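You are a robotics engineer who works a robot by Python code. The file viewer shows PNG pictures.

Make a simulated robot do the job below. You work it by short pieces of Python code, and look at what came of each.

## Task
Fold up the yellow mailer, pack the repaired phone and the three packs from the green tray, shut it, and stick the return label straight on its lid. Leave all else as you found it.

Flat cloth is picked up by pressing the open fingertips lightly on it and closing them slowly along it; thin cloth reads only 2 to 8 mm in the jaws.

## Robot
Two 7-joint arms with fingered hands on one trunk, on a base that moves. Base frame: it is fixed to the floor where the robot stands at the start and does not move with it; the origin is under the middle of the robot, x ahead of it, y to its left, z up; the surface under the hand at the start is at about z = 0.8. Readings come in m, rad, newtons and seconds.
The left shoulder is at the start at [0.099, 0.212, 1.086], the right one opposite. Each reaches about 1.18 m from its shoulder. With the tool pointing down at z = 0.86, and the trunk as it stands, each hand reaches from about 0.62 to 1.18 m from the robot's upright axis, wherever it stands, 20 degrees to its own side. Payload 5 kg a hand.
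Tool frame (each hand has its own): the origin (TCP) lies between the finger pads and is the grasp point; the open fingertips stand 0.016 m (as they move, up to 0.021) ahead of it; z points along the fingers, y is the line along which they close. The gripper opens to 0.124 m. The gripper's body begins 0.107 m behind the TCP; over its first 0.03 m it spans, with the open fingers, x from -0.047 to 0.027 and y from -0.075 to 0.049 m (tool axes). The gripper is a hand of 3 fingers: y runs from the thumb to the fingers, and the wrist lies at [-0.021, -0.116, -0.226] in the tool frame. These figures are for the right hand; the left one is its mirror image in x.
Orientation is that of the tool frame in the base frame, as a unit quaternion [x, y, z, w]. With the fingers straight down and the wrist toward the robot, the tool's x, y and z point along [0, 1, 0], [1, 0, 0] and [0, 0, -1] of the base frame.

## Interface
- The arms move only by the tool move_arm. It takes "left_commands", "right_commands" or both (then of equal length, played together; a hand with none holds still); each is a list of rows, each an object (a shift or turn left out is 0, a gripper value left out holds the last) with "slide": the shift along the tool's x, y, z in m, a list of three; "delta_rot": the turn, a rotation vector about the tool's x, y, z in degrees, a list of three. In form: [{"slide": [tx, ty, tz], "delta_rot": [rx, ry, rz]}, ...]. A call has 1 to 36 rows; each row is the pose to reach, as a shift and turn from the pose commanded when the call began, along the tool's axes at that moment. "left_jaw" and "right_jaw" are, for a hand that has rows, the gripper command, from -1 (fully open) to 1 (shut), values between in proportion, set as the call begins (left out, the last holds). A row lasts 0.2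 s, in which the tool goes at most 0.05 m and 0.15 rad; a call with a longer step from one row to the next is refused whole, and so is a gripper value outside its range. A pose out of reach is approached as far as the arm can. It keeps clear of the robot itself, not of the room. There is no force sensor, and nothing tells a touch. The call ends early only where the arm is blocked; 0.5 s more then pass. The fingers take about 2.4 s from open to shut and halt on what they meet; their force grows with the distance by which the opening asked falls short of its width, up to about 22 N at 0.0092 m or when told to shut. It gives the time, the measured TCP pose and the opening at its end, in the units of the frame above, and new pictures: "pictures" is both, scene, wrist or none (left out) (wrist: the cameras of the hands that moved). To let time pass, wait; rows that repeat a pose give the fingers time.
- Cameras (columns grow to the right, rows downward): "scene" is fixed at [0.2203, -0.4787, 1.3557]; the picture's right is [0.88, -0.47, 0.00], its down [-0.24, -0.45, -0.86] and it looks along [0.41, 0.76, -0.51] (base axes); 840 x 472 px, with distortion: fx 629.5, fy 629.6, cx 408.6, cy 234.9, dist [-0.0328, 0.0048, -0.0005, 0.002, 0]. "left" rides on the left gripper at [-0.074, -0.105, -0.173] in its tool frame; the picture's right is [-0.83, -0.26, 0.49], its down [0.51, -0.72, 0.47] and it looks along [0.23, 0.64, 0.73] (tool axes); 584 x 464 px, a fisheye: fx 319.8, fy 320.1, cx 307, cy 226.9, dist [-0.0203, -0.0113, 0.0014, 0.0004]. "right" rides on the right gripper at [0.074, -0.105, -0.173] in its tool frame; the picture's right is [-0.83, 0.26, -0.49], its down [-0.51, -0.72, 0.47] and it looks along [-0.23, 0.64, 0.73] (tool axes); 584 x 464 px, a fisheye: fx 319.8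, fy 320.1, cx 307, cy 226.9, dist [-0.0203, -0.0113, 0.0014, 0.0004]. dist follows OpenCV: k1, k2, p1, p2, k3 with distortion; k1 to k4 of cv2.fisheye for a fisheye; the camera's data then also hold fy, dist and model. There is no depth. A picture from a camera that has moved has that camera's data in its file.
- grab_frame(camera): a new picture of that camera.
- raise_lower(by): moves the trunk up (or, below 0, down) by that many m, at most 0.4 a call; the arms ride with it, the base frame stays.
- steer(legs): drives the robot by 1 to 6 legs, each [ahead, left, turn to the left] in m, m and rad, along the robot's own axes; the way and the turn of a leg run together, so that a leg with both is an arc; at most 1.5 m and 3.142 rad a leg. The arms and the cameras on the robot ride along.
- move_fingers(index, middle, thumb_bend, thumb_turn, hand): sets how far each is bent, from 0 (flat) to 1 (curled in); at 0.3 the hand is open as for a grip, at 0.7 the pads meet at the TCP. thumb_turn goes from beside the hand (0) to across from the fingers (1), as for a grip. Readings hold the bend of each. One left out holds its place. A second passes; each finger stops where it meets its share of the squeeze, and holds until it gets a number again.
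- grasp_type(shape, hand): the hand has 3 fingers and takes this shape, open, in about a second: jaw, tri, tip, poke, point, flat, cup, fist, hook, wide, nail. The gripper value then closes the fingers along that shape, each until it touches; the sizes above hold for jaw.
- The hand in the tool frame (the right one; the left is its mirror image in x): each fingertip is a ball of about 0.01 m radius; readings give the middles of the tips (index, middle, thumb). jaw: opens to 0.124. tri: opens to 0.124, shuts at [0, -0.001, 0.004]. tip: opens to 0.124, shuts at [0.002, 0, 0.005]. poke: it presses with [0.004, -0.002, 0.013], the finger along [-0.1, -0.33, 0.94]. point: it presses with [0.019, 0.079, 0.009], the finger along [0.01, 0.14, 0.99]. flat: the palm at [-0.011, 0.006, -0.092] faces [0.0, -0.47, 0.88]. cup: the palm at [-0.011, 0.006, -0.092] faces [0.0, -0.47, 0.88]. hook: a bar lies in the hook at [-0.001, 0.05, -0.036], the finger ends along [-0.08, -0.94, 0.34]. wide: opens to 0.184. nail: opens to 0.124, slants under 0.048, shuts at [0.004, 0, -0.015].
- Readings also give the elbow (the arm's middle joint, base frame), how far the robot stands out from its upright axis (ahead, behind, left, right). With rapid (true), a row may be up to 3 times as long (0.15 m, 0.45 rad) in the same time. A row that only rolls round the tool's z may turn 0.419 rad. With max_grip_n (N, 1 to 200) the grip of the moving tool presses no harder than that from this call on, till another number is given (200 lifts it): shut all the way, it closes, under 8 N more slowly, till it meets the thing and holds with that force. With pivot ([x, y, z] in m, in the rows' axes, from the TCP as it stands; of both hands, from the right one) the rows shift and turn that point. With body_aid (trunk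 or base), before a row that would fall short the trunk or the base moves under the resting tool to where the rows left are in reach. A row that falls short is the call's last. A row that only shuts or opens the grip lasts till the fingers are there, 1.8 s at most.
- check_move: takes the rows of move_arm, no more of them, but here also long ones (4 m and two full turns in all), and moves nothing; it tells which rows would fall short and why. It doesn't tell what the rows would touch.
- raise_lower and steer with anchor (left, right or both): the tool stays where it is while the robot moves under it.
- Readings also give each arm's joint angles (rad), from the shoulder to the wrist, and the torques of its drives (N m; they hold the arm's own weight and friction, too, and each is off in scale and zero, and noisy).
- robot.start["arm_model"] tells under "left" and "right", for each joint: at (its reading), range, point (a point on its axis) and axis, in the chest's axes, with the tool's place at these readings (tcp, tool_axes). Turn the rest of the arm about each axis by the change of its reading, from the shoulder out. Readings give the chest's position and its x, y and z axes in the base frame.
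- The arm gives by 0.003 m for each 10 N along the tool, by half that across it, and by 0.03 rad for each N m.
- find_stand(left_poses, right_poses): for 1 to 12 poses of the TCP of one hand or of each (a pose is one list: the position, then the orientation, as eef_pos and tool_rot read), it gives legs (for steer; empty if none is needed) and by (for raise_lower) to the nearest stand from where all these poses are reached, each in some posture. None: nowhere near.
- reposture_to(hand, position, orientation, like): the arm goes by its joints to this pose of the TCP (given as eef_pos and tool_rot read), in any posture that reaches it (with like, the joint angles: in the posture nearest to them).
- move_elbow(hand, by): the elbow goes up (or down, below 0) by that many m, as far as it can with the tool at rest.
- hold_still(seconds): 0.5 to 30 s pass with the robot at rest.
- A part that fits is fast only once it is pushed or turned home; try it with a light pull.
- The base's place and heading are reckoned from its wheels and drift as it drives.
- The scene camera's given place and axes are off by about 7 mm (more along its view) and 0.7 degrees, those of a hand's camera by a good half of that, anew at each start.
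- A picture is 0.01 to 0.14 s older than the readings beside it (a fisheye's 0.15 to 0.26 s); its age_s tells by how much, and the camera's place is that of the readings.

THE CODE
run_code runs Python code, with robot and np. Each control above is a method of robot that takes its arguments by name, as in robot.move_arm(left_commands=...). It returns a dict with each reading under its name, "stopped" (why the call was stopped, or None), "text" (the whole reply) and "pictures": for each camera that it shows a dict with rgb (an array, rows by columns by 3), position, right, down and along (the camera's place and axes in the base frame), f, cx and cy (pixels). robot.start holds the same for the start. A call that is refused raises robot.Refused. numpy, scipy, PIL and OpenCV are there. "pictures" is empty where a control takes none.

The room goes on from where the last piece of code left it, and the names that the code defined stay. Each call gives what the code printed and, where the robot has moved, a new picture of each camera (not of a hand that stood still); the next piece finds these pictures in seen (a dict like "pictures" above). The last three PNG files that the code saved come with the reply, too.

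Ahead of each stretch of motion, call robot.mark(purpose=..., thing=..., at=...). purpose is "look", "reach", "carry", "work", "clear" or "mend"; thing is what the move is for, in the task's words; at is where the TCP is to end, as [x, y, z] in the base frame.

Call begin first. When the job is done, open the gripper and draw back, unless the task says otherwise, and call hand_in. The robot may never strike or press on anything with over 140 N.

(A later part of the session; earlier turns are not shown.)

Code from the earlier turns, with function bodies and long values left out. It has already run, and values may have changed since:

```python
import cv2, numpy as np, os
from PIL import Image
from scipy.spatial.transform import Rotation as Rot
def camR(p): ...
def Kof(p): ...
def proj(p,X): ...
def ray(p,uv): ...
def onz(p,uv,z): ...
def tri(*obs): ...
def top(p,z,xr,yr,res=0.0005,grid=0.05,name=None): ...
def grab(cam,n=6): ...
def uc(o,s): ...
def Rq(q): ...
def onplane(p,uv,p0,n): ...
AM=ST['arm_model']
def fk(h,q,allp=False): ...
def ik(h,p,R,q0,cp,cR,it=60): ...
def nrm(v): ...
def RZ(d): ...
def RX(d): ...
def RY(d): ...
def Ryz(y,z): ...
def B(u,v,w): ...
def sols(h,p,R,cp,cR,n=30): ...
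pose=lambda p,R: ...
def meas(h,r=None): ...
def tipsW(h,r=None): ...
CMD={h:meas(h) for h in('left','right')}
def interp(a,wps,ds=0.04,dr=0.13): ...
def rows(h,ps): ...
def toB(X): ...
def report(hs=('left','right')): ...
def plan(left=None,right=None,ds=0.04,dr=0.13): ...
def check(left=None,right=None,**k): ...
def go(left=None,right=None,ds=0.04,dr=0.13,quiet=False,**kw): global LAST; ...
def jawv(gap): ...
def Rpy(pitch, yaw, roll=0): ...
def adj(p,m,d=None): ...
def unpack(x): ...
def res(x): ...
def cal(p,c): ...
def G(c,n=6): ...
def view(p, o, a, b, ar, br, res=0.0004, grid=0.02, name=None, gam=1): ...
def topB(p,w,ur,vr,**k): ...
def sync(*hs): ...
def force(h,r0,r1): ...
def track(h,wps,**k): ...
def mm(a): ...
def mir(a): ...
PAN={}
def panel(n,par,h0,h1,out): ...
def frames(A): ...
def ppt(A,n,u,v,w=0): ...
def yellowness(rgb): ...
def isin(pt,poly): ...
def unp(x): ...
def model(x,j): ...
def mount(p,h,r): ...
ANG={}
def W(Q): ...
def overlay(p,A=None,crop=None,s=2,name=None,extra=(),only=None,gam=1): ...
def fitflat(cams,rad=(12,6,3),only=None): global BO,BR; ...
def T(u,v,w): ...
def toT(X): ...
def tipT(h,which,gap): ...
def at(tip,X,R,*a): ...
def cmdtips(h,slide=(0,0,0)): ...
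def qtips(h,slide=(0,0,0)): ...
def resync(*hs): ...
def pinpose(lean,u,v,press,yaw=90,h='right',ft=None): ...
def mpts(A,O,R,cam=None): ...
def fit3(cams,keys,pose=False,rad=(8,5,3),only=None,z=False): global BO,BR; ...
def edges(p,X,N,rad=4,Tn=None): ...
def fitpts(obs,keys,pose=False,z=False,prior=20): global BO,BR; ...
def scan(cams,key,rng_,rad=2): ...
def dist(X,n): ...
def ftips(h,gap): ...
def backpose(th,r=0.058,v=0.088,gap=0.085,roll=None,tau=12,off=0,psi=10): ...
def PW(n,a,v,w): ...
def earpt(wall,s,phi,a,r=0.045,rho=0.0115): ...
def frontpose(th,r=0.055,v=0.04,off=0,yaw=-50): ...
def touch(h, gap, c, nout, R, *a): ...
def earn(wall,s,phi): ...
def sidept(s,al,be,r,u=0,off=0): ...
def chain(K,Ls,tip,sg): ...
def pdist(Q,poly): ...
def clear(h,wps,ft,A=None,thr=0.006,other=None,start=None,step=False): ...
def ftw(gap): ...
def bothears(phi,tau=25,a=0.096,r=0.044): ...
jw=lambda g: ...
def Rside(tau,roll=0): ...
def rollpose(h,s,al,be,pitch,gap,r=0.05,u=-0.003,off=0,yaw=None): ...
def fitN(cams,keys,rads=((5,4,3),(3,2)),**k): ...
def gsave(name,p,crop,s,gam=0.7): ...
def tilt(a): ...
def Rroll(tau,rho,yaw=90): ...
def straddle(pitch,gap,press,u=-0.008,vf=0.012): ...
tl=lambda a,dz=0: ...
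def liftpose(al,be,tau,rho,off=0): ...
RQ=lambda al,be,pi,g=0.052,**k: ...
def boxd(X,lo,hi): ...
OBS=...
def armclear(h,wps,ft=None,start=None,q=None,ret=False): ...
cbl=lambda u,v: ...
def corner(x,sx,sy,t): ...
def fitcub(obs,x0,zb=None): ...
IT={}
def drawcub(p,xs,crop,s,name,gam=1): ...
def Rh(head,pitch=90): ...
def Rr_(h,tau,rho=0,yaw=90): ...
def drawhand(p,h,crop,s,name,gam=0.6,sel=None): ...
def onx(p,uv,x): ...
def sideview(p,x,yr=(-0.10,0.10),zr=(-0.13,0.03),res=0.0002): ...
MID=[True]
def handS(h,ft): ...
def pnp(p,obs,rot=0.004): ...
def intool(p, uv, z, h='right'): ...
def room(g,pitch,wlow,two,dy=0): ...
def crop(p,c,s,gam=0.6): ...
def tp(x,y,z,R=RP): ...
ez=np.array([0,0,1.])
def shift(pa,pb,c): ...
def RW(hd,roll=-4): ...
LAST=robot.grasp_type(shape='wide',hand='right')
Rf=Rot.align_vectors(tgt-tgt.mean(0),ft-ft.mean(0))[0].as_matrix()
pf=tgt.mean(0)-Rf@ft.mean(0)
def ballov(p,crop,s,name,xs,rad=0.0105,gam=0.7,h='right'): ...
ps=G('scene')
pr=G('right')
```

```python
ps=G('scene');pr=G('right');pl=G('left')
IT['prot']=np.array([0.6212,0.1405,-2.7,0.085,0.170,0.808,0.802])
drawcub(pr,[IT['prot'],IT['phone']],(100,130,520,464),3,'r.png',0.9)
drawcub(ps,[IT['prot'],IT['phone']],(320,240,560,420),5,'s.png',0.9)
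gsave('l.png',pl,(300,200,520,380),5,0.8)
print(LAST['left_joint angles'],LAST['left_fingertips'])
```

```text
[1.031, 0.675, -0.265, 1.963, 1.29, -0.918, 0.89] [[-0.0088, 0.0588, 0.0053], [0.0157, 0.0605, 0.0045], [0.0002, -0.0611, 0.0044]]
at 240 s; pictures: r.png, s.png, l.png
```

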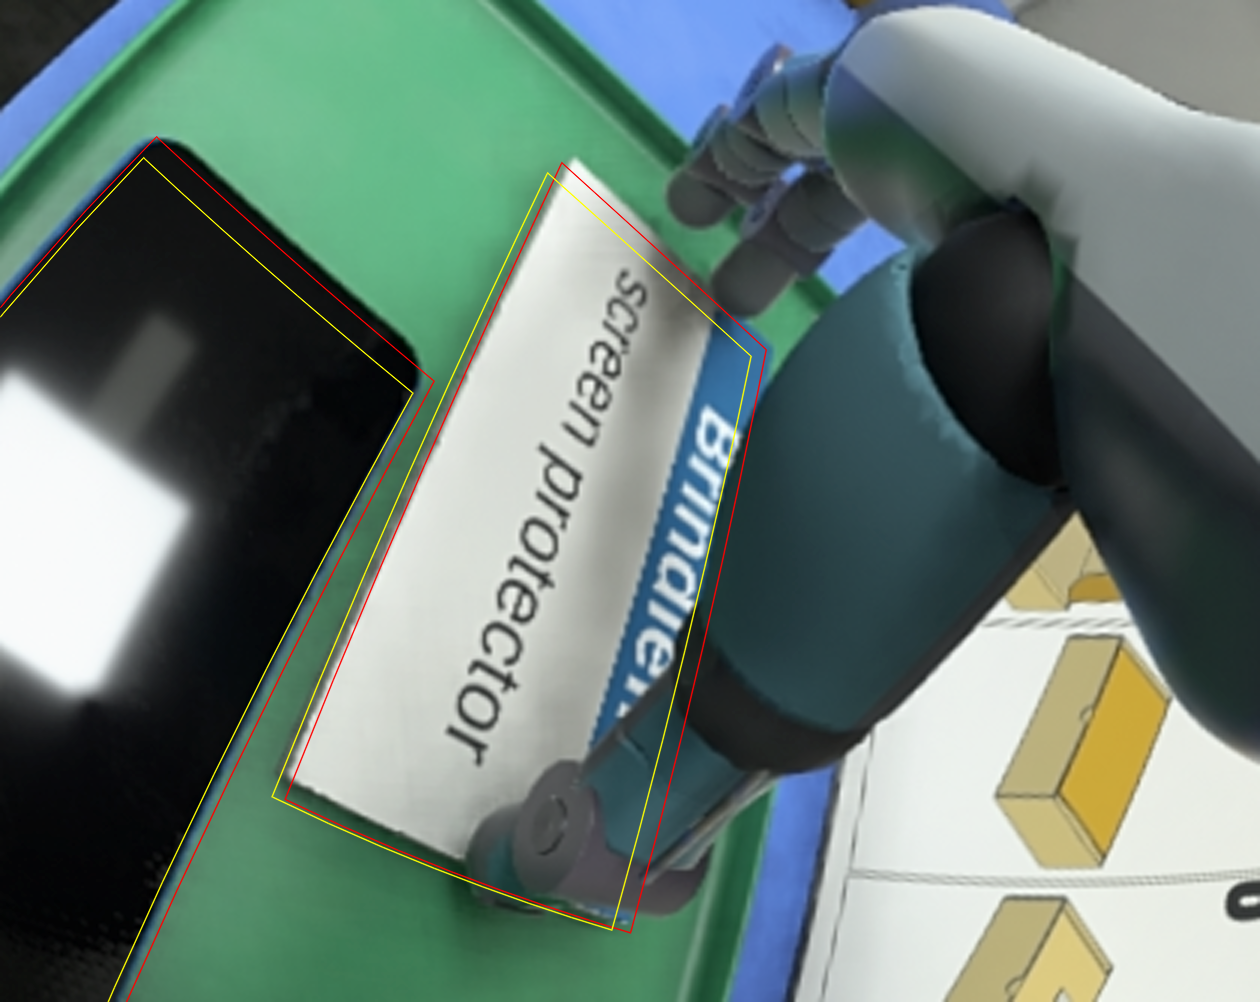

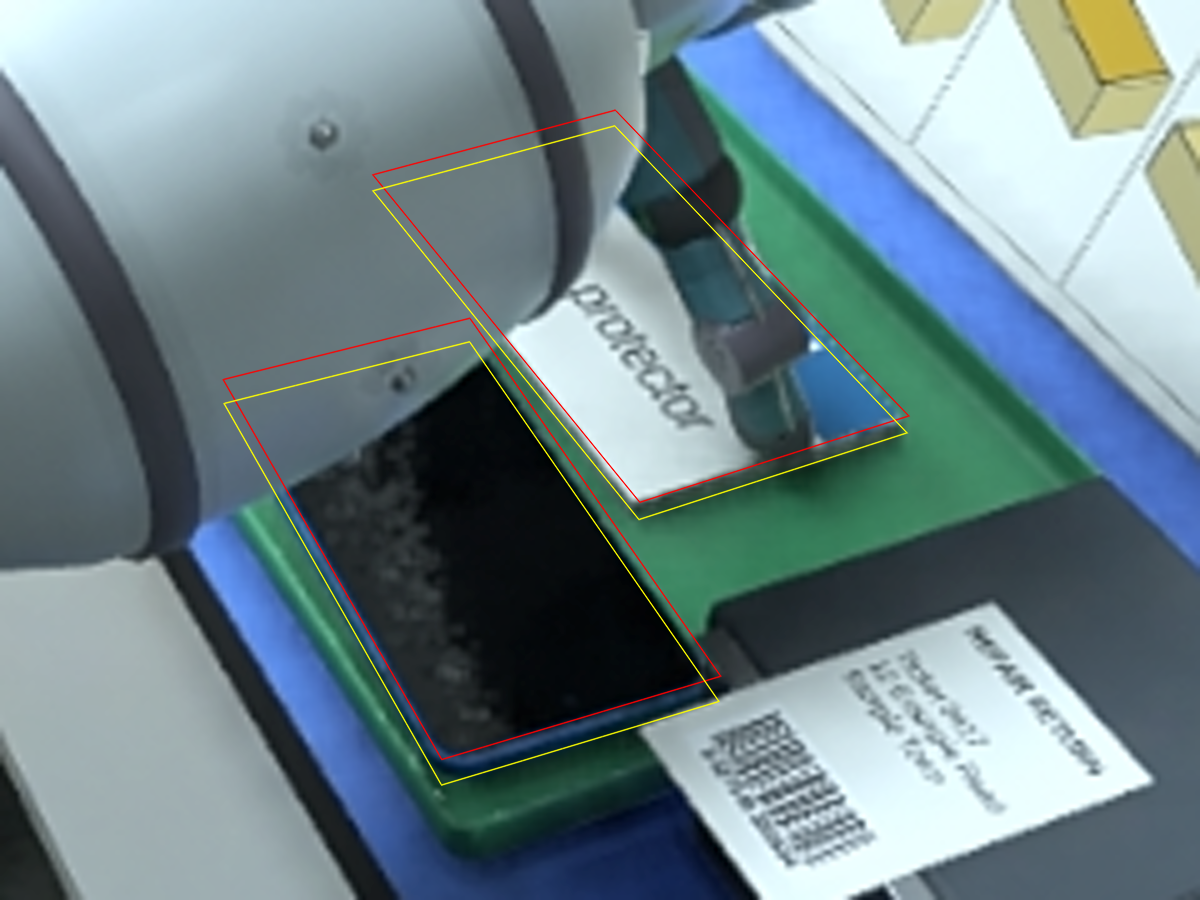

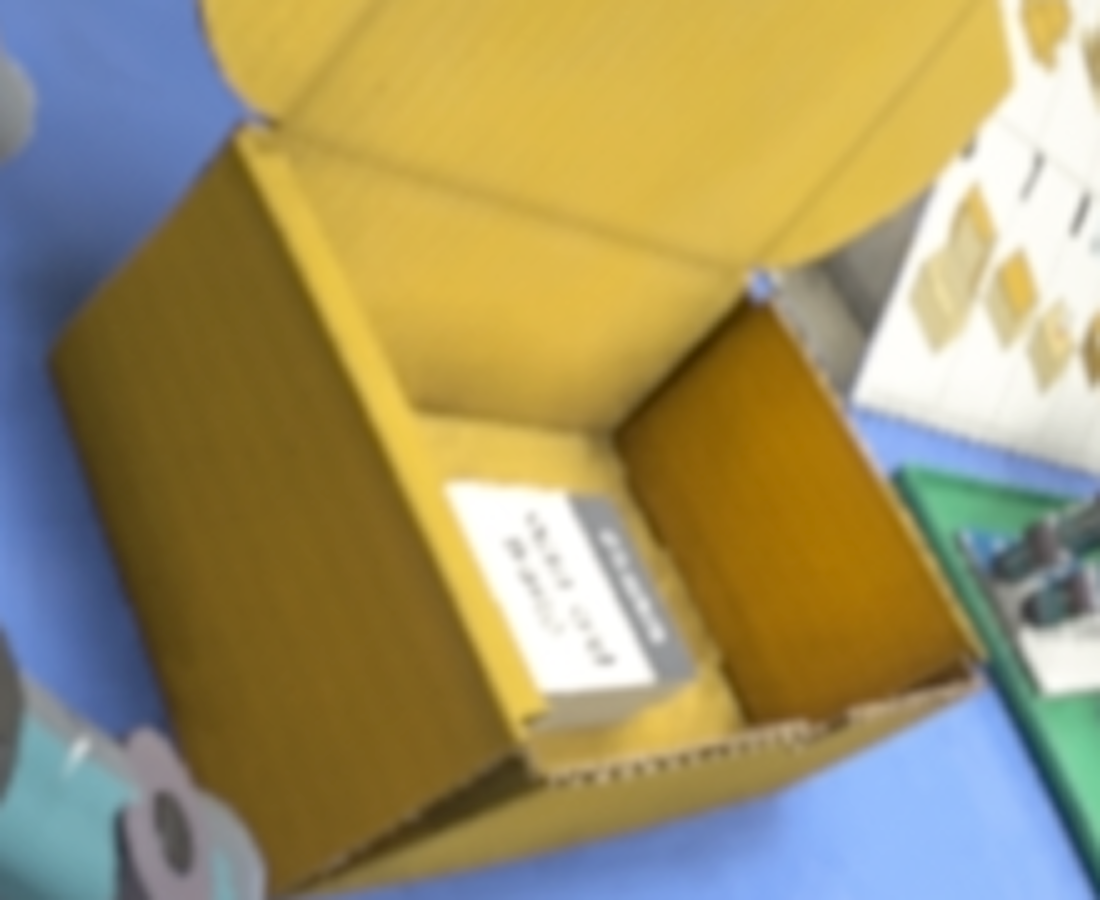

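```python
IT['prot']=np.array([0.6205,0.1412,-3.4,0.085,0.170,0.808,0.802])
OBS.pop('pack',None)
OBS['printer']=((0.515,-0.17,0.8),(0.66,-0.04,0.892)); OBS['label']=((0.475,-0.125,0.885),(0.56,-0.055,0.895))
def body(h,p,R,q,ft,mid=True):
    cp=np.array(LAST['chest position']);cR=np.array(LAST['chest axes']).T
    q,e,el=ik(h,p,R,q,cp,cR);P_,Rt,pts,ax=fk(h,q,True);wr_=cp+cR@pts[5];Ln=np.linalg.norm(el-wr_);s=np.linspace(0,Ln,20)
    X=wr_+np.outer(s,(el-wr_)/Ln);rd=np.interp(s,[0,0.06,0.09,0.13,0.22,0.28,Ln-0.05,Ln],[0.055,0.045,0.06,0.08,0.08,0.05,0.055,0.075])
    MID[0]=mid;n2,C,r2=handS(h,ft);MID[0]=True
    return q,np.r_[X,p+C@R.T],np.r_[rd,r2],np.r_[['arm']*20,n2],e
def both(left,right,ftl,ftr,ml=True,mr=True,start=None,q0=None,A=None,ds=0.04,dr=0.13):
    st=start or CMD; P={'left':interp(st['left'],left,ds,dr) if left else [st['left']],'right':interp(st['right'],right,ds,dr) if right else [st['right']]}
    n=max(map(len,P.values()));q=q0 or {h:np.array(LAST[h+'_joint angles']) for h in P};q=dict(q);res={};F=frames(ANG if A is None else A);mm={h:9 for h in P}
    def upd(k,d,*a):
        if k not in res or d<res[k][0]: res[k]=(d,)+a
    for i in range(n):
        Bd={}
        for h,ft,m in(('left',ftl,ml),('right',ftr,mr)):
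            p,R=P[h][min(i,len(P[h])-1)];q[h],X,rd,nm,e=body(h,p,R,q[h],ft,m);Bd[h]=(X,rd,nm);lo,hi=np.array(AM[h]['range']).T;mm[h]=min(mm[h],np.min(np.r_[q[h]-lo,hi-q[h]]) if e<0.002 else -e)
            D={k:boxd(X,*b)-rd for k,b in OBS.items()};D['table']=boxd(toT(X),(0,-3,-0.07),(0.5,0,0))-rd
            for k,d in D.items(): j=d.argmin();upd((h[0],k),d[j],str(nm[j]),i)
            Xb=toB(X)
            for k,(Rp,t) in F.items():
                Q=(Xb-t)@Rp;kk=np.abs(Q[:,2])<rd+0.03
                if kk.any(): d=pdist(Q[kk],PAN[k]['out'])-rd[kk];j=d.argmin();upd((h[0],k),d[j],str(nm[kk][j]),i)
        D=np.linalg.norm(Bd['left'][0][:,None]-Bd['right'][0][None],axis=2)-Bd['left'][1][:,None]-Bd['right'][1][None];j,k=np.unravel_index(D.argmin(),D.shape);upd(('l','r'),D[j,k],str(Bd['left'][2][j])+'/'+str(Bd['right'][2][k]),i)
    print({h:len(v) for h,v in P.items()},{'-'.join(k):(round(v[0]*1000),)+v[1:] for k,v in res.items() if v[0]<0.03},'margins',{h:round(v,2) for h,v in mm.items()},{h:v.round(2).tolist() for h,v in q.items()})
    return {h:P[h][-1] for h in P},q
RL=Rh(-3.2)
pl0,Rl0=CMD['left']
def slerp(Ra,Rb,t): return Ra@Rot.from_rotvec(t*Rot.from_matrix(Ra.T@Rb).as_rotvec()).as_matrix()
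L1=[(np.array([0.60,0.745,0.925]),slerp(Rl0,RL,0.3)),(np.array([0.585,0.60,0.935]),slerp(Rl0,RL,0.75)),(np.array([0.59,0.44,0.915]),RL),(np.array([0.612,0.23,0.875]),RL)]
R1=[(CMD['right'][0]+[0,0,0.022],RW(80,-10)),(np.array([0.585,0.11,0.85]),Rh(45)),(np.array([0.55,0.045,0.848]),Rh(12))]
ftr=np.array(LAST['right_fingertips']);ftl=np.array(LAST['left_fingertips'])
s1,q1=both(L1,R1,ftl,ftr)
ftP=np.array([[0.0195,0.077,0.0],[-0.0132,-0.009,-0.0701],[0.0237,0.0376,-0.0333]])
ftT=np.array([[-0.0007,0.059,0.0045],[0.0133,-0.0054,-0.0569],[-0.0003,-0.059,0.003]])
R2=[tp(0.6155,0.036,0.828,Rh(12)),tp(0.6155,0.037,0.8125,Rh(12))+(0.006,),tp(0.618,0.0775,0.8125,Rh(55))+(0.008,)]
L2=[(np.array([0.6215,0.177,0.85]),RL),(np.array([0.6215,0.177,0.8175]),RL,0.008)]
s2,q2=both(L2,R2,ftT,ftP,False,True,s1,q1)
```

```text
{'left': 18, 'right': 12} {'r-tray': (5, 'middletip', 0), 'r-table': (22, 'middletip', 0)} margins {'left': np.float64(0.07), 'right': np.float64(0.56)} {'left': [1.94, -0.33, -1.22, 1.21, 0.53, -1.7, 1.23], 'right': [1.24, 1.61, -0.67, 1.77, 1.62, -0.86, -0.04]}
{'left': 7, 'right': 11} {'l-tray': (-10, 'indextip', 6), 'l-table': (3, 'indextip', 6), 'r-tray': (-10, 'indextip', 4), 'r-printer': (11, 'thumb1', 10), 'r-label': (25, 'palm', 4), 'r-table': (2, 'indextip', 4)} margins {'left': np.float64(-0.03), 'right': np.float64(0.63)} {'left': [2.1, -0.4, -1.54, 0.98, 0.82, -1.44, 1.38], 'right': [1.42, 1.28, -0.63, 1.28, 1.9, -1.38, -1.1]}
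at 240 s; pictures: none, as the robot has not moved
```

```python
def RLr(hd,roll): return Rh(hd)@Rot.from_euler('y',roll,degrees=True).as_matrix()
for roll in (-15,-20,-25,-30,-35):
    RL=RLr(-3.2,roll); print(roll,RL[:,2].round(2))
    L1=[(np.array([0.60,0.745,0.925]),slerp(Rl0,RL,0.3)),(np.array([0.585,0.60,0.935]),slerp(Rl0,RL,0.75)),(np.array([0.59,0.44,0.915]),RL),(np.array([0.612,0.23,0.875]),RL)]
    s1,q1=both(L1,R1,ftl,ftr)
    L2=[(np.array([0.6215,0.177,0.85]),RL),(np.array([0.6215,0.177,0.8175]),RL,0.008)]
    s2,q2=both(L2,R2,ftT,ftP,False,True,s1,q1)
```

```text
-15 [-0.01 -0.26 -0.97]
{'left': 18, 'right': 12} {'r-tray': (5, 'middletip', 0), 'r-table': (22, 'middletip', 0), 'l-outR': (29, 'middletip', 10), 'l-inR': (28, 'middletip', 10)} margins {'left': np.float64(0.17), 'right': np.float64(0.56)} {'left': [1.83, -0.23, -1.14, 1.37, 0.5, -1.57, 1.33], 'right': [1.24, 1.61, -0.67, 1.77, 1.62, -0.86, -0.04]}
{'left': 7, 'right': 11} {'l-tray': (-10, 'indextip', 6), 'l-table': (3, 'indextip', 6), 'r-tray': (-10, 'indextip', 4), 'r-printer': (11, 'thumb1', 10), 'r-label': (25, 'palm', 4), 'r-table': (2, 'indextip', 4)} margins {'left': np.float64(0.07), 'right': np.float64(0.63)} {'left': [1.8, -0.33, -1.2, 1.18, 0.45, -1.44, 1.34], 'right': [1.42, 1.28, -0.63, 1.28, 1.9, -1.38, -1.1]}
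-20 [-0.02 -0.34 -0.94]
{'left': 17, 'right': 12} {'l-stripR': (27, 'middletip', 9), 'r-tray': (5, 'middletip', 0), 'r-table': (22, 'middletip', 0), 'l-outR': (28, 'middletip', 9), 'l-inR': (27, 'middletip', 9)} margins {'left': np.float64(0.2), 'right': np.float64(0.56)} {'left': [1.79, -0.2, -1.11, 1.42, 0.48, -1.52, 1.36], 'right': [1.24, 1.61, -0.67, 1.77, 1.62, -0.86, -0.04]}
{'left': 7, 'right': 11} {'l-tray': (-10, 'indextip', 6), 'l-table': (3, 'indextip', 6), 'r-tray': (-10, 'indextip', 4), 'r-printer': (11, 'thumb1', 10), 'r-label': (25, 'palm', 4), 'r-table': (2, 'indextip', 4)} margins {'left': np.float64(0.1), 'right': np.float64(0.63)} {'left': [1.76, -0.3, -1.17, 1.23, 0.43, -1.39, 1.37], 'right': [1.42, 1.28, -0.63, 1.28, 1.9, -1.38, -1.1]}
-25 [-0.02 -0.42 -0.91]
{'left': 17, 'right': 12} {'l-stripR': (26, 'middletip', 9), 'r-tray': (5, 'middletip', 0), 'r-table': (22, 'middletip', 0), 'l-outR': (27, 'middletip', 9), 'l-inR': (26, 'middletip', 9)} margins {'left': np.float64(0.22), 'right': np.float64(0.56)} {'left': [1.74, -0.18, -1.09, 1.46, 0.47, -1.46, 1.38], 'right': [1.24, 1.61, -0.67, 1.77, 1.62, -0.86, -0.04]}
{'left': 7, 'right': 11} {'l-tray': (-10, 'indextip', 6), 'l-table': (3, 'indextip', 6), 'r-tray': (-10, 'indextip', 4), 'r-printer': (11, 'thumb1', 10), 'r-label': (25, 'palm', 4), 'r-table': (2, 'indextip', 4)} margins {'left': np.float64(0.12), 'right': np.float64(0.63)} {'left': [1.71, -0.27, -1.14, 1.28, 0.41, -1.33, 1.39], 'right': [1.42, 1.28, -0.63, 1.28, 1.9, -1.38, -1.1]}
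-30 [-0.03 -0.5  -0.87]
{'left': 17, 'right': 12} {'l-stripR': (25, 'middletip', 9), 'r-tray': (5, 'middletip', 0), 'r-table': (22, 'middletip', 0), 'l-outR': (26, 'middletip', 9), 'l-inR': (25, 'middletip', 9)} margins {'left': np.float64(0.24), 'right': np.float64(0.56)} {'left': [1.7, -0.16, -1.06, 1.5, 0.45, -1.41, 1.4], 'right': [1.24, 1.61, -0.67, 1.77, 1.62, -0.86, -0.04]}
{'left': 7, 'right': 11} {'l-tray': (-10, 'indextip', 6), 'l-table': (3, 'indextip', 6), 'r-tray': (-10, 'indextip', 4), 'r-printer': (11, 'thumb1', 10), 'r-label': (25, 'palm', 4), 'r-table': (2, 'indextip', 4)} margins {'left': np.float64(0.15), 'right': np.float64(0.63)} {'left': [1.67, -0.24, -1.11, 1.32, 0.39, -1.28, 1.41], 'right': [1.42, 1.28, -0.63, 1.28, 1.9, -1.38, -1.1]}
-35 [-0.03 -0.57 -0.82]
{'left': 17, 'right': 12} {'l-stripR': (24, 'middletip', 9), 'r-tray': (5, 'middletip', 0), 'r-table': (22, 'middletip', 0), 'l-outR': (25, 'middletip', 9), 'l-inR': (24, 'middletip', 9)} margins {'left': np.float64(0.26), 'right': np.float64(0.56)} {'left': [1.65, -0.14, -1.03, 1.53, 0.43, -1.35, 1.42], 'right': [1.24, 1.61, -0.67, 1.77, 1.62, -0.86, -0.04]}
{'left': 7, 'right': 11} {'l-tray': (-10, 'indextip', 6), 'l-table': (4, 'indextip', 6), 'r-tray': (-10, 'indextip', 4), 'r-printer': (11, 'thumb1', 10), 'r-label': (25, 'palm', 4), 'r-table': (2, 'indextip', 4)} margins {'left': np.float64(0.17), 'right': np.float64(0.63)} {'left': [1.62, -0.22, -1.08, 1.36, 0.37, -1.22, 1.42], 'right': [1.42, 1.28, -0.63, 1.28, 1.9, -1.38, -1.1]}
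at 240 s; pictures: none, as the robot has not moved
```

```python
RL=RLr(-3.2,-25)
L1=[(np.array([0.60,0.745,0.925]),slerp(Rl0,RL,0.3)),(np.array([0.585,0.60,0.935]),slerp(Rl0,RL,0.75)),(np.array([0.59,0.44,0.92]),RL),(np.array([0.612,0.215,0.868]),RL)]
R2=[tp(0.6155,0.036,0.828,Rh(12)),tp(0.6155,0.037,0.8125,Rh(12))+(0.006,),tp(0.618,0.0775,0.8125,Rh(50))+(0.008,)]
s1,q1=both(L1,R1,ftl,ftr)
s2,q2=both(L2[:0]+[(np.array([0.6215,0.177,0.85]),RL),(np.array([0.6215,0.177,0.8175]),RL,0.008)],R2,ftT,ftP,False,True,s1,q1)
check(left=L1+[(np.array([0.6215,0.177,0.85]),RL),(np.array([0.6215,0.177,0.8175]),RL)],right=R1+R2)
```

```text
{'left': 17, 'right': 12} {'l-tray': (30, 'middletip', 16), 'r-tray': (5, 'middletip', 0), 'r-table': (22, 'middletip', 0), 'l-inR': (30, 'middletip', 9)} margins {'left': np.float64(0.2), 'right': np.float64(0.56)} {'left': [1.74, -0.2, -1.1, 1.42, 0.46, -1.44, 1.39], 'right': [1.24, 1.61, -0.67, 1.77, 1.62, -0.86, -0.04]}
{'left': 7, 'right': 11} {'l-tray': (-10, 'indextip', 6), 'l-table': (3, 'indextip', 6), 'r-tray': (-10, 'indextip', 4), 'r-printer': (13, 'palm', 4), 'r-label': (25, 'palm', 4), 'r-table': (2, 'indextip', 4)} margins {'left': np.float64(0.12), 'right': np.float64(0.72)} {'left': [1.71, -0.27, -1.14, 1.28, 0.41, -1.33, 1.39], 'right': [1.38, 1.33, -0.63, 1.34, 1.91, -1.29, -1.01]}
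23 rows: every row is in reach
left fingertips at the last pose, as now bent (base frame): [[0.68, 0.163, 0.817], [0.683, 0.186, 0.806], [0.561, 0.178, 0.814]]
right fingertips at the last pose, as now bent (base frame): [[0.63, 0.077, 0.817], [0.641, 0.053, 0.809], [0.53, -0.056, 0.816]]
at 240 s; pictures: scene
```

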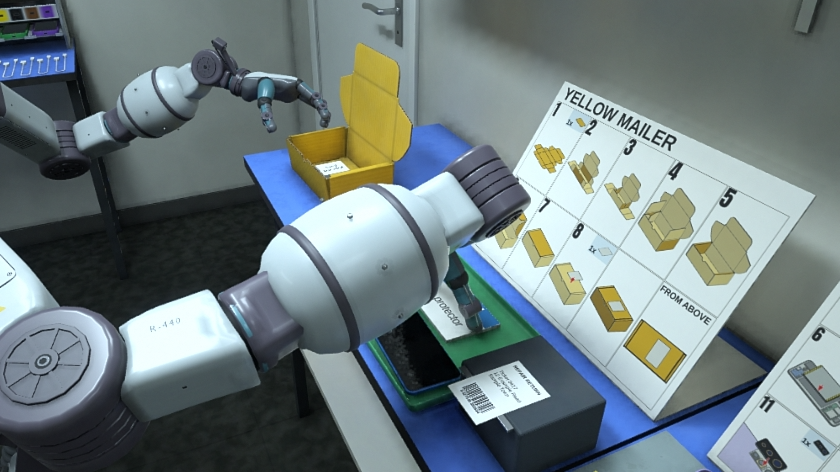

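```python
robot.mark(purpose='mend',thing='screen protector pack',at=[0.6215,0.177,0.818])
go(left=L1,right=R1,right_jaw=jw(0.15),quiet=True)
LAST=robot.grasp_type(shape='point',hand='right')
LAST=robot.grasp_type(shape='tip',hand='left')
report(); print(LAST['right_fingertips'],LAST['left_fingertips'])
ps=G('scene');pr=G('right');pl=G('left')
drawcub(pl,[IT['prot'],IT['phone']],(60,130,480,464),3,'l.png',0.9)
drawcub(pr,[IT['prot'],IT['phone']],(60,100,480,434),3,'r.png',0.9)
```

```text
t 246.6 stopped: None
left tcp [0.6127 0.2101 0.8708] B [-0.0225 -0.3718  0.0683] err mm [ 0.7 -4.9  2.8] rot err deg [-0.08  0.01 -0.12] gap 0.1131 bend [0.31, 0.92, 0.35, 0.97]
   tipsB [[0.0447, -0.3773, 0.0639], [-0.0249, -0.3369, 0.1125], [-0.0946, -0.3699, 0.0668]] q [1.984, -0.131, -1.367, 1.412, 0.707, -1.295, 1.611] tau [27.03, -6.24, 28.45, 1.96, -0.65, 0.99, -0.07] elbow [0.4356, 0.7664, 0.9933]
right tcp [0.5512 0.0438 0.8482] B [-0.0813 -0.539   0.0457] err mm [ 1.2 -1.2  0.2] rot err deg [-0.02  0.16  0.18] gap 0.0 bend [0.28, 1.0, 1.0, 0.87]
   tipsB [[-0.0095, -0.503, 0.0452], [-0.0858, -0.5543, 0.116], [-0.0493, -0.5073, 0.0784]] q [1.244, 1.609, -0.668, 1.766, 1.62, -0.867, -0.049] tau [19.49, 33.69, 17.78, -1.9, 0.45, 0.96, -0.17] elbow [0.001, -0.0409, 1.0991]
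[[0.0189, 0.0781, 0.0003], [-0.0138, -0.008, -0.0703], [0.0237, 0.0383, -0.0328]] [[-0.0006, 0.0673, 0.0051], [0.0127, -0.0039, -0.0548], [-0.0004, -0.0722, 0.0018]]
at 248 s; pictures: scene, right, left, l.png, r.png
```

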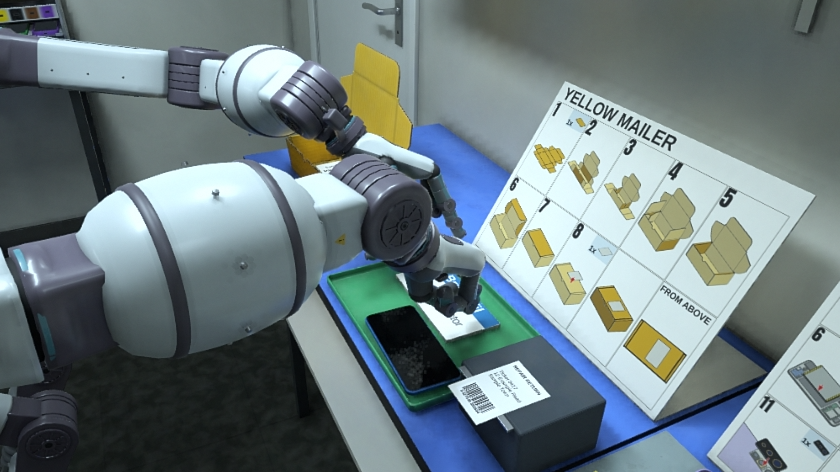

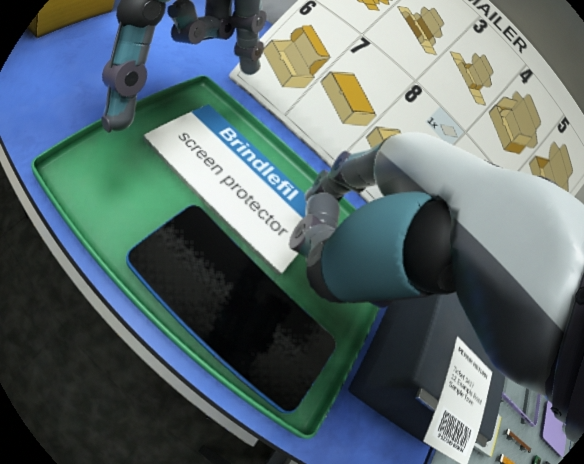

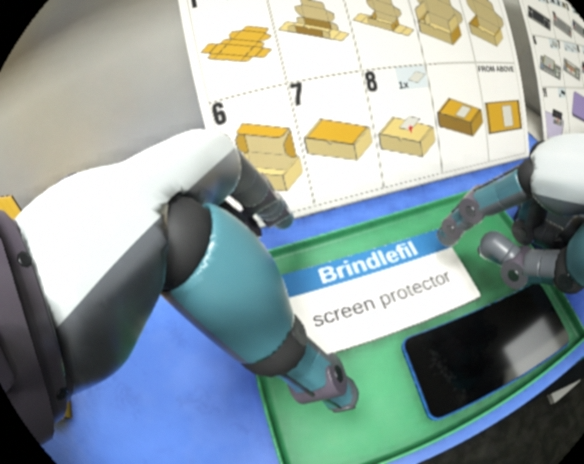

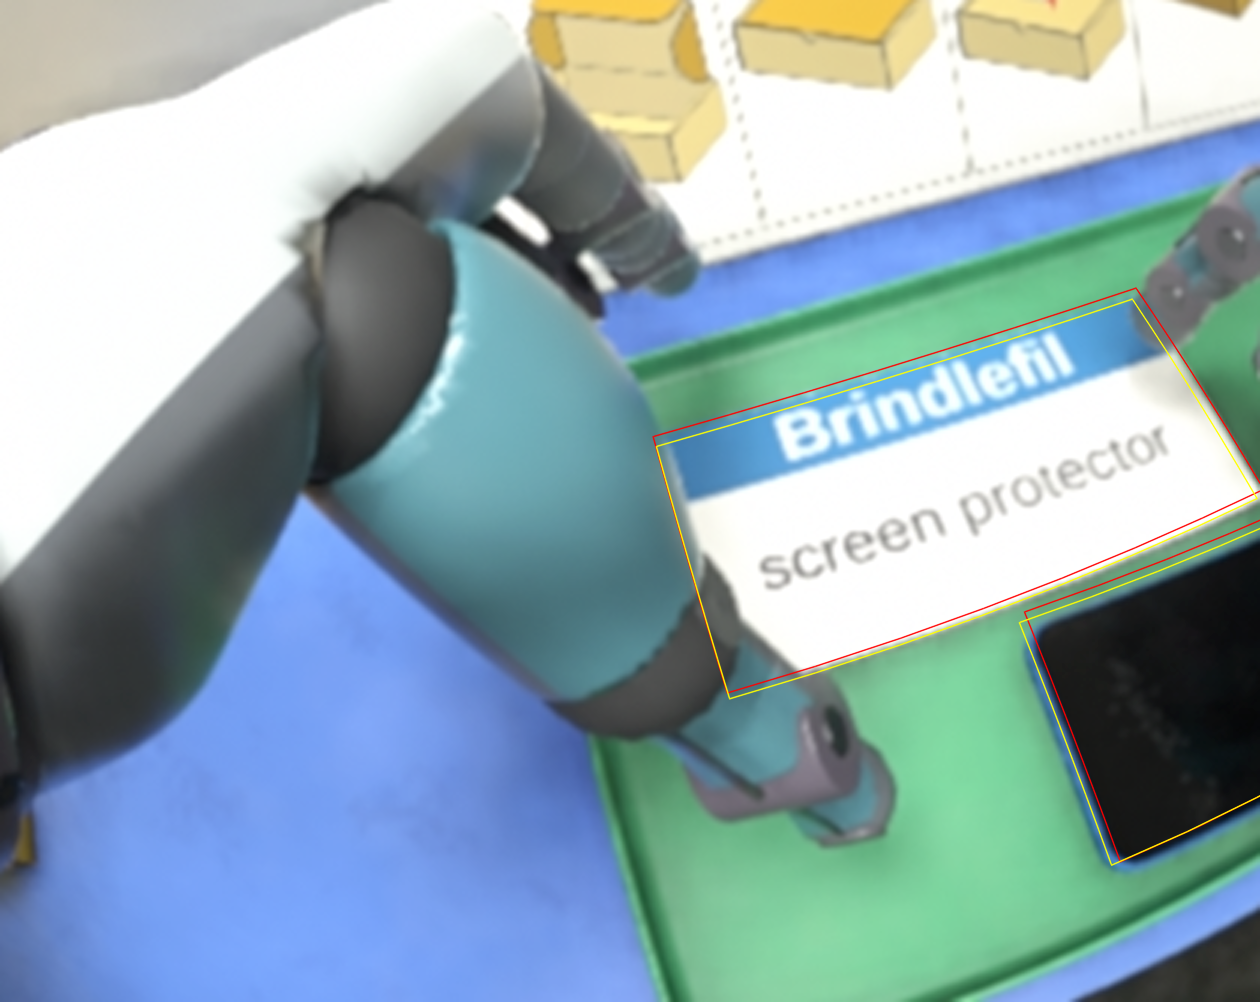

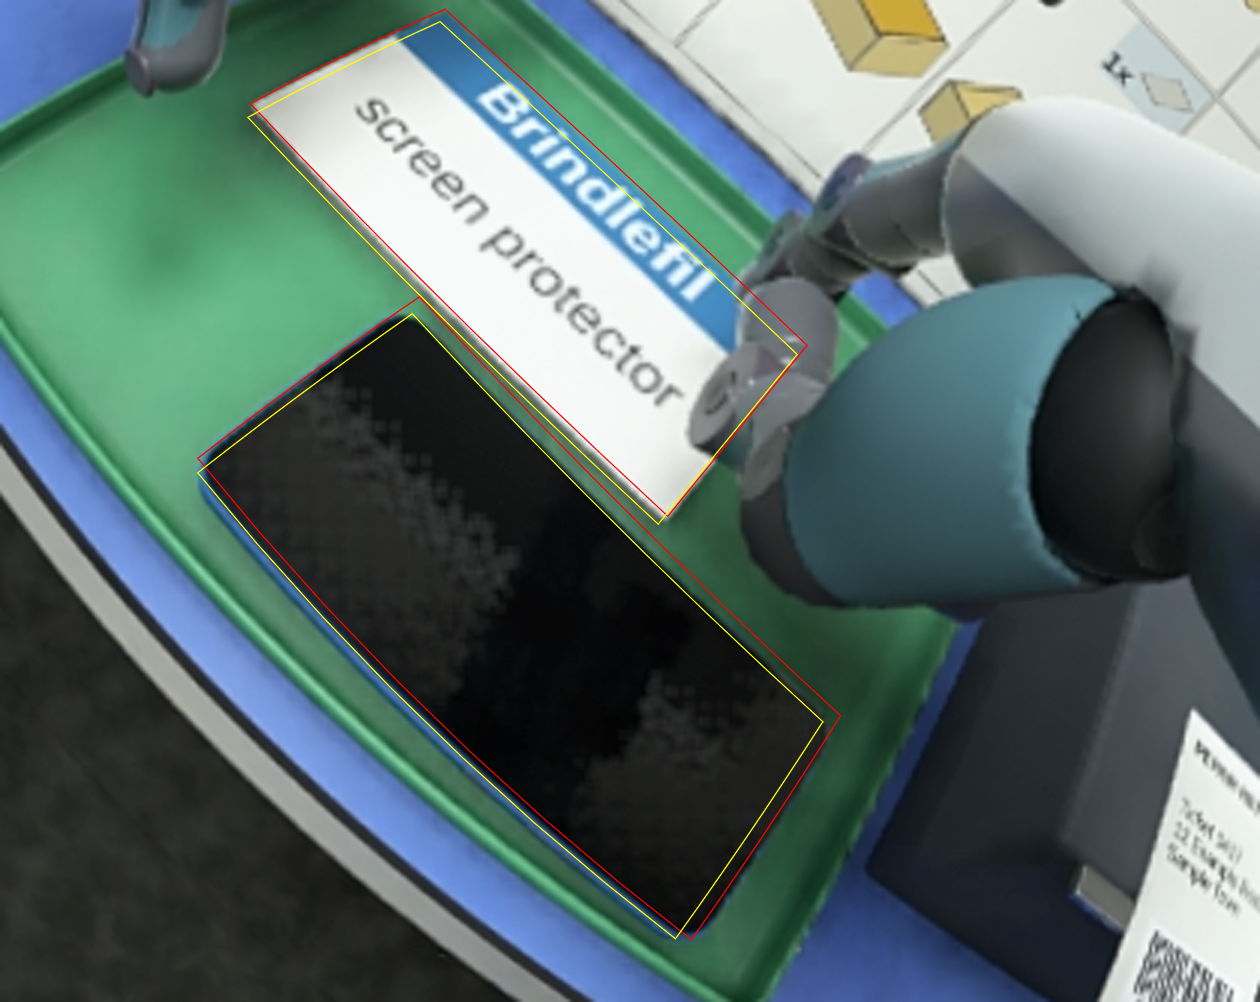

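```python
resync('left','right')
tipP=np.array([0.0189,0.0775,0.0003])
R2=[tp(0.6135,0.039,0.828,Rh(12)),tp(0.6135,0.040,0.8128,Rh(12))+(0.006,),tp(0.6145,0.0765,0.8128,Rh(50))+(0.007,)]
L2=[(np.array([0.617,0.180,0.85]),RL,0.012),(np.array([0.617,0.178,0.838]),RL,0.006)]
robot.mark(purpose='work',thing='screen protector pack',at=R2[-1][0].round(3).tolist())
go(left=L2,right=R2,left_jaw=jawv(0.099),dr=0.11)
r_a=LAST
print(tipsW('right'),LAST['right_fingertips']);print(tipsW('left'),LAST['left_fingertips'])
ps=G('scene');pr=G('right');pl=G('left')
a=top(pl,0.808,(0.47,0.73),(0.0,0.29),0.0005,0.02);b=top(pr,0.808,(0.47,0.73),(0.0,0.29),0.0005,0.02)
Image.fromarray(np.hstack([a,b])).save('t.png')
```

```text
left resync mm [0.8 0.5 0.9] deg [ 0.01 -0.01  0.02]
right resync mm [-0.4 -0.4  0.1] deg [ 0.01 -0.   -0.01]
t 253.6 stopped: None
left tcp [0.6168 0.1765 0.8374] B [-0.0178 -0.4053  0.0349] err mm [-0.2 -1.5 -0.6] rot err deg [ 0.01 -0.05 -0.02] gap 0.0994 bend [0.37, 0.93, 0.39, 0.98]
   tipsB [[0.0411, -0.4093, 0.0301], [-0.0197, -0.3701, 0.0805], [-0.0779, -0.4047, 0.0324]] q [2.04, -0.194, -1.501, 1.297, 0.761, -1.173, 1.681] tau [28.2, -4.71, 29.93, 1.4, -0.75, 0.61, -0.02] elbow [0.4301, 0.7375, 1.0155]
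right tcp [0.5791 0.0053 0.8133] B [-0.0528 -0.5771  0.0108] err mm [-0.1  0.3  0.2] rot err deg [-0.08 -0.22 -0.13] gap 0.0 bend [0.28, 1.0, 1.0, 0.87]
   tipsB [[-0.0181, -0.5047, 0.0105], [-0.0475, -0.5919, 0.0811], [-0.0473, -0.5343, 0.0432]] q [1.354, 1.34, -0.616, 1.346, 1.915, -1.281, -1.018] tau [25.0, 31.97, 15.39, 2.01, 1.19, 0.21, -0.18] elbow [0.0838, -0.0252, 1.0106]
[[ 0.615   0.0772  0.813 ]
 [ 0.5842 -0.0096  0.8836]
 [ 0.5854  0.048   0.8457]] [[0.0189, 0.0781, 0.0003], [-0.0138, -0.008, -0.0703], [0.0226, 0.0367, -0.0324]]
[[0.6756 0.1716 0.8326]
 [0.6154 0.2118 0.883 ]
 [0.5568 0.1781 0.8349]] [[0.0006, 0.059, 0.0051], [0.0126, -0.0033, -0.0562], [-0.0006, -0.06, 0.003]]
at 254 s; pictures: scene, right, left, t.png
```

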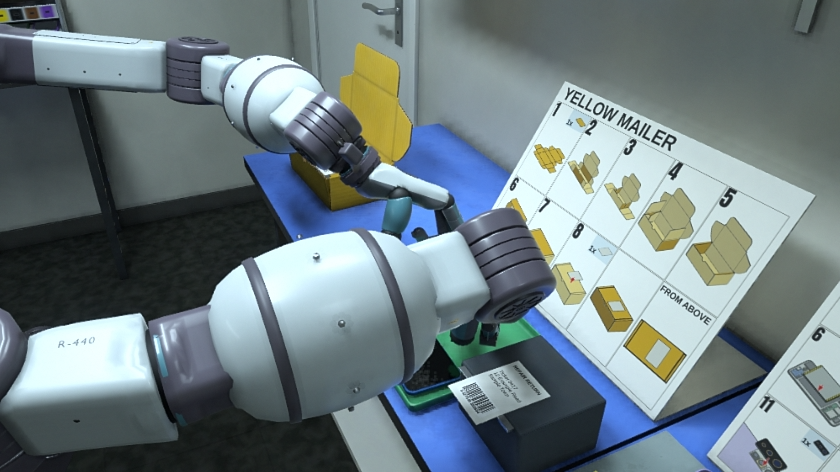

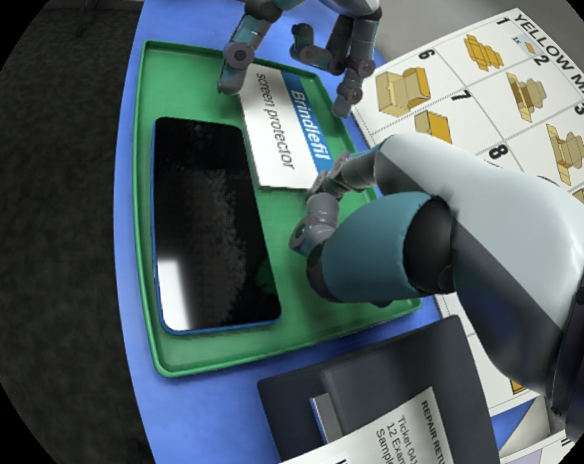

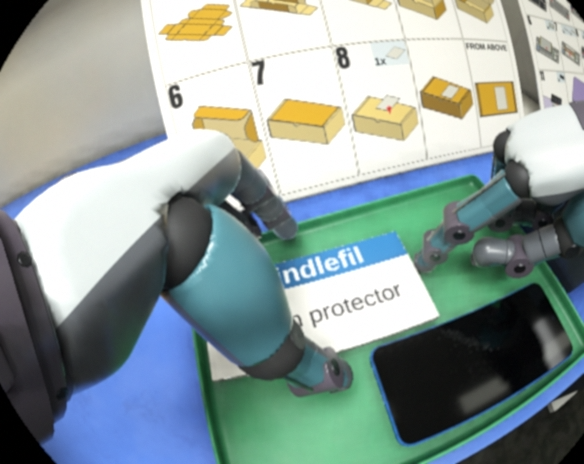

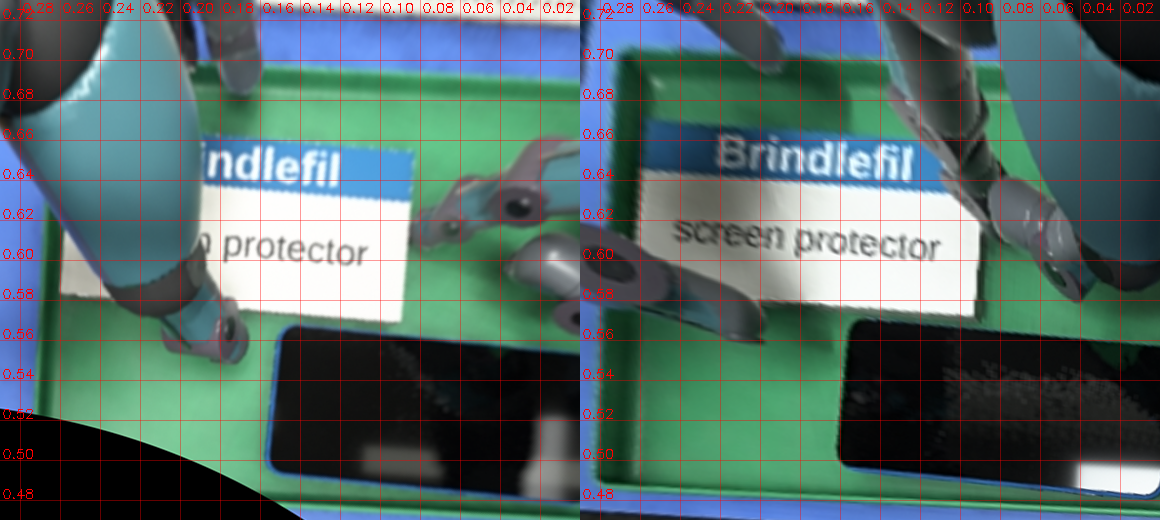

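```python
gsave('l.png',pl,(385,215,475,300),12,0.8)
gsave('r.png',pr,(215,30,385,210),6,0.8)
```

```text
at 254 s; pictures: l.png, r.png
```

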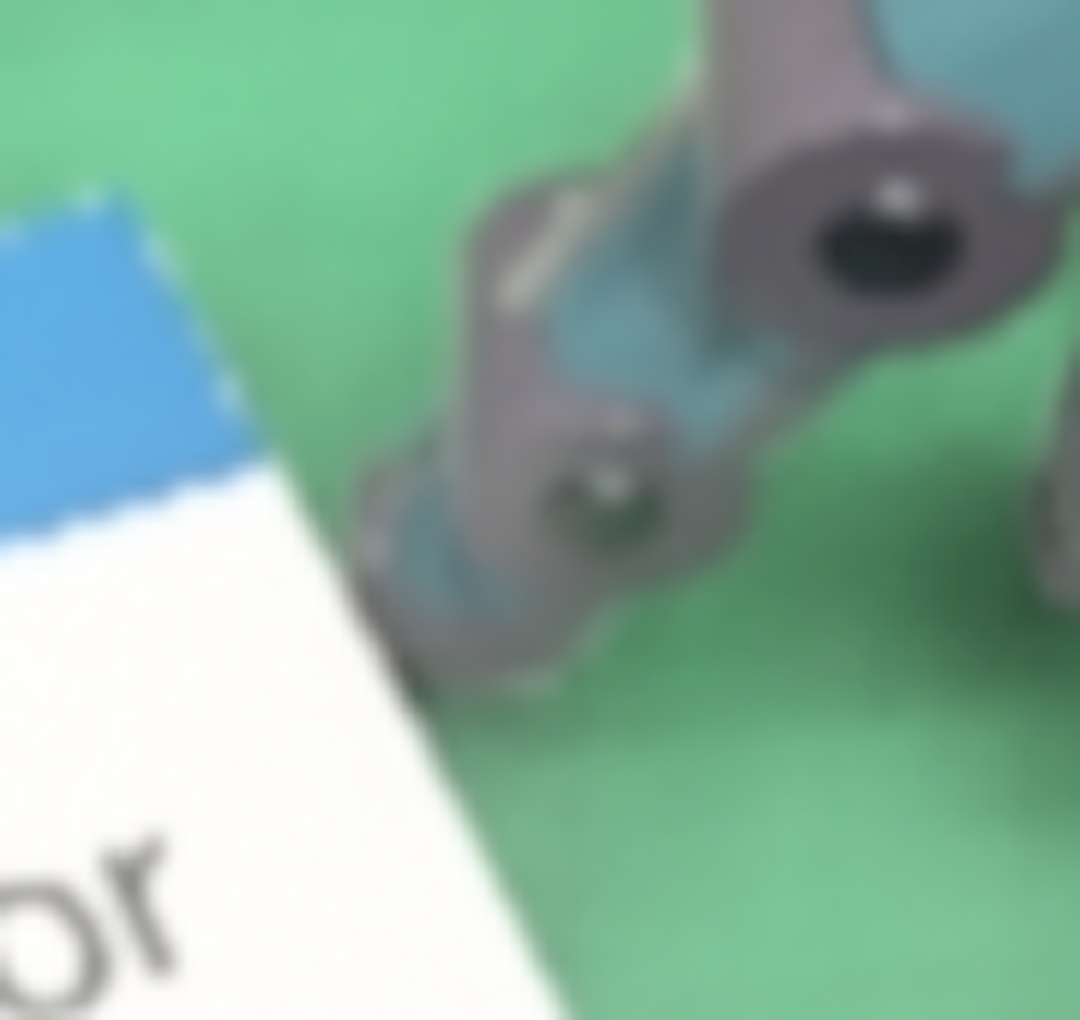

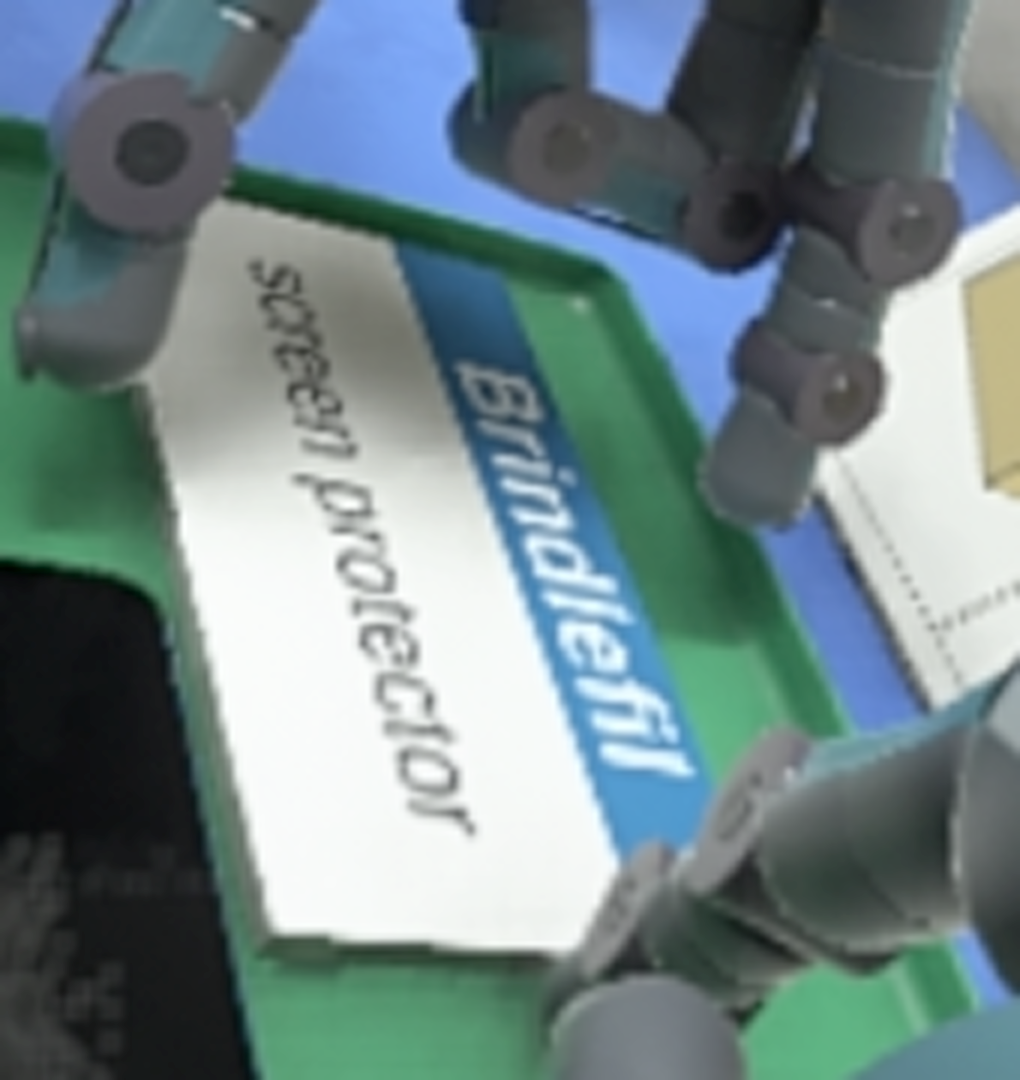

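```python
RL2=RLr(-4.2,-25)@Rot.from_euler('x',-1.2,degrees=True).as_matrix()
pL=np.array([0.6172,0.1775,0.8165])
robot.mark(purpose='reach',thing='screen protector pack',at=pL.tolist())
go(left=[(pL+[0,0,0.006],RL2,0.008),(pL,RL2,0.003)])
r_b=LAST; print(tipsW('left'),LAST['left_fingertips'],force('left',r_a,r_b))
ey=np.array([0.07,0.9975,0]);p0,R0=CMD['right']
robot.mark(purpose='work',thing='screen protector pack',at=(p0+0.0045*ey).round(3).tolist())
go(right=[(p0+0.0045*ey-0.0007*ez,R0,0.0023)])
r_c=LAST; print(tipsW('right'),LAST['right_fingertips'],force('right',r_a,r_c),force('left',r_a,r_c))
ps0=ps; ps=G('scene');pr=G('right');pl=G('left')
print('FR',shift(ps0,ps,(404,400,428,418)))
gsave('l.png',pl,(190,170,490,420),4,0.8)
gsave('r.png',pr,(215,30,385,210),6,0.8)
```

```text
t 254.8 stopped: None
left tcp [0.6182 0.1776 0.8192] B [-0.0165 -0.4042  0.0167] err mm [1.  0.1 2.7] rot err deg [ 0.22  0.87 -0.24] gap 0.1002 bend [0.37, 0.93, 0.38, 0.98]
   tipsB [[0.0424, -0.4089, 0.012], [-0.0181, -0.369, 0.0624], [-0.0781, -0.4034, 0.0133]] q [2.026, -0.192, -1.525, 1.288, 0.75, -1.143, 1.681] tau [23.8, -6.82, 23.63, 0.68, -0.33, 0.34, -0.25] elbow [0.4281, 0.7357, 1.0064]
[[0.677  0.172  0.8145]
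 [0.6172 0.2128 0.8649]
 [0.5566 0.1794 0.8158]] [[0.0006, 0.059, 0.0051], [0.0126, -0.0033, -0.0562], [-0.0009, -0.0616, 0.0039]] [ 1.6 -4.8 -9.6]
t 256.5 stopped: None
right tcp [0.5781 0.0088 0.8121] B [-0.0539 -0.5736  0.0096] err mm [-1.4 -0.7 -0.3] rot err deg [-0.08 -0.22 -0.13] gap 0.1188 bend [0.28, 1.0, 1.0, 0.87]
   tipsB [[-0.0193, -0.5004, 0.0094], [-0.0485, -0.5884, 0.0799], [-0.0483, -0.5309, 0.042]] q [1.365, 1.346, -0.637, 1.356, 1.92, -1.269, -1.011] tau [24.19, 32.28, 16.11, 1.26, 1.18, 0.3, -0.23] elbow [0.081, -0.024, 1.014]
[[ 0.6139  0.0815  0.8119]
 [ 0.5832 -0.0061  0.8824]
 [ 0.5844  0.0515  0.8445]] [[0.0195, 0.0786, 0.0002], [-0.0138, -0.008, -0.0703], [0.0226, 0.0367, -0.0324]] [ 0.2 -0.6 -0.1] [ 1.5 -2.9 -9.5]
FR (array([[ 0.  , -0.12,  0.  ]]), 0.995)
at 257 s; pictures: scene, right, left, l.png, r.png
```

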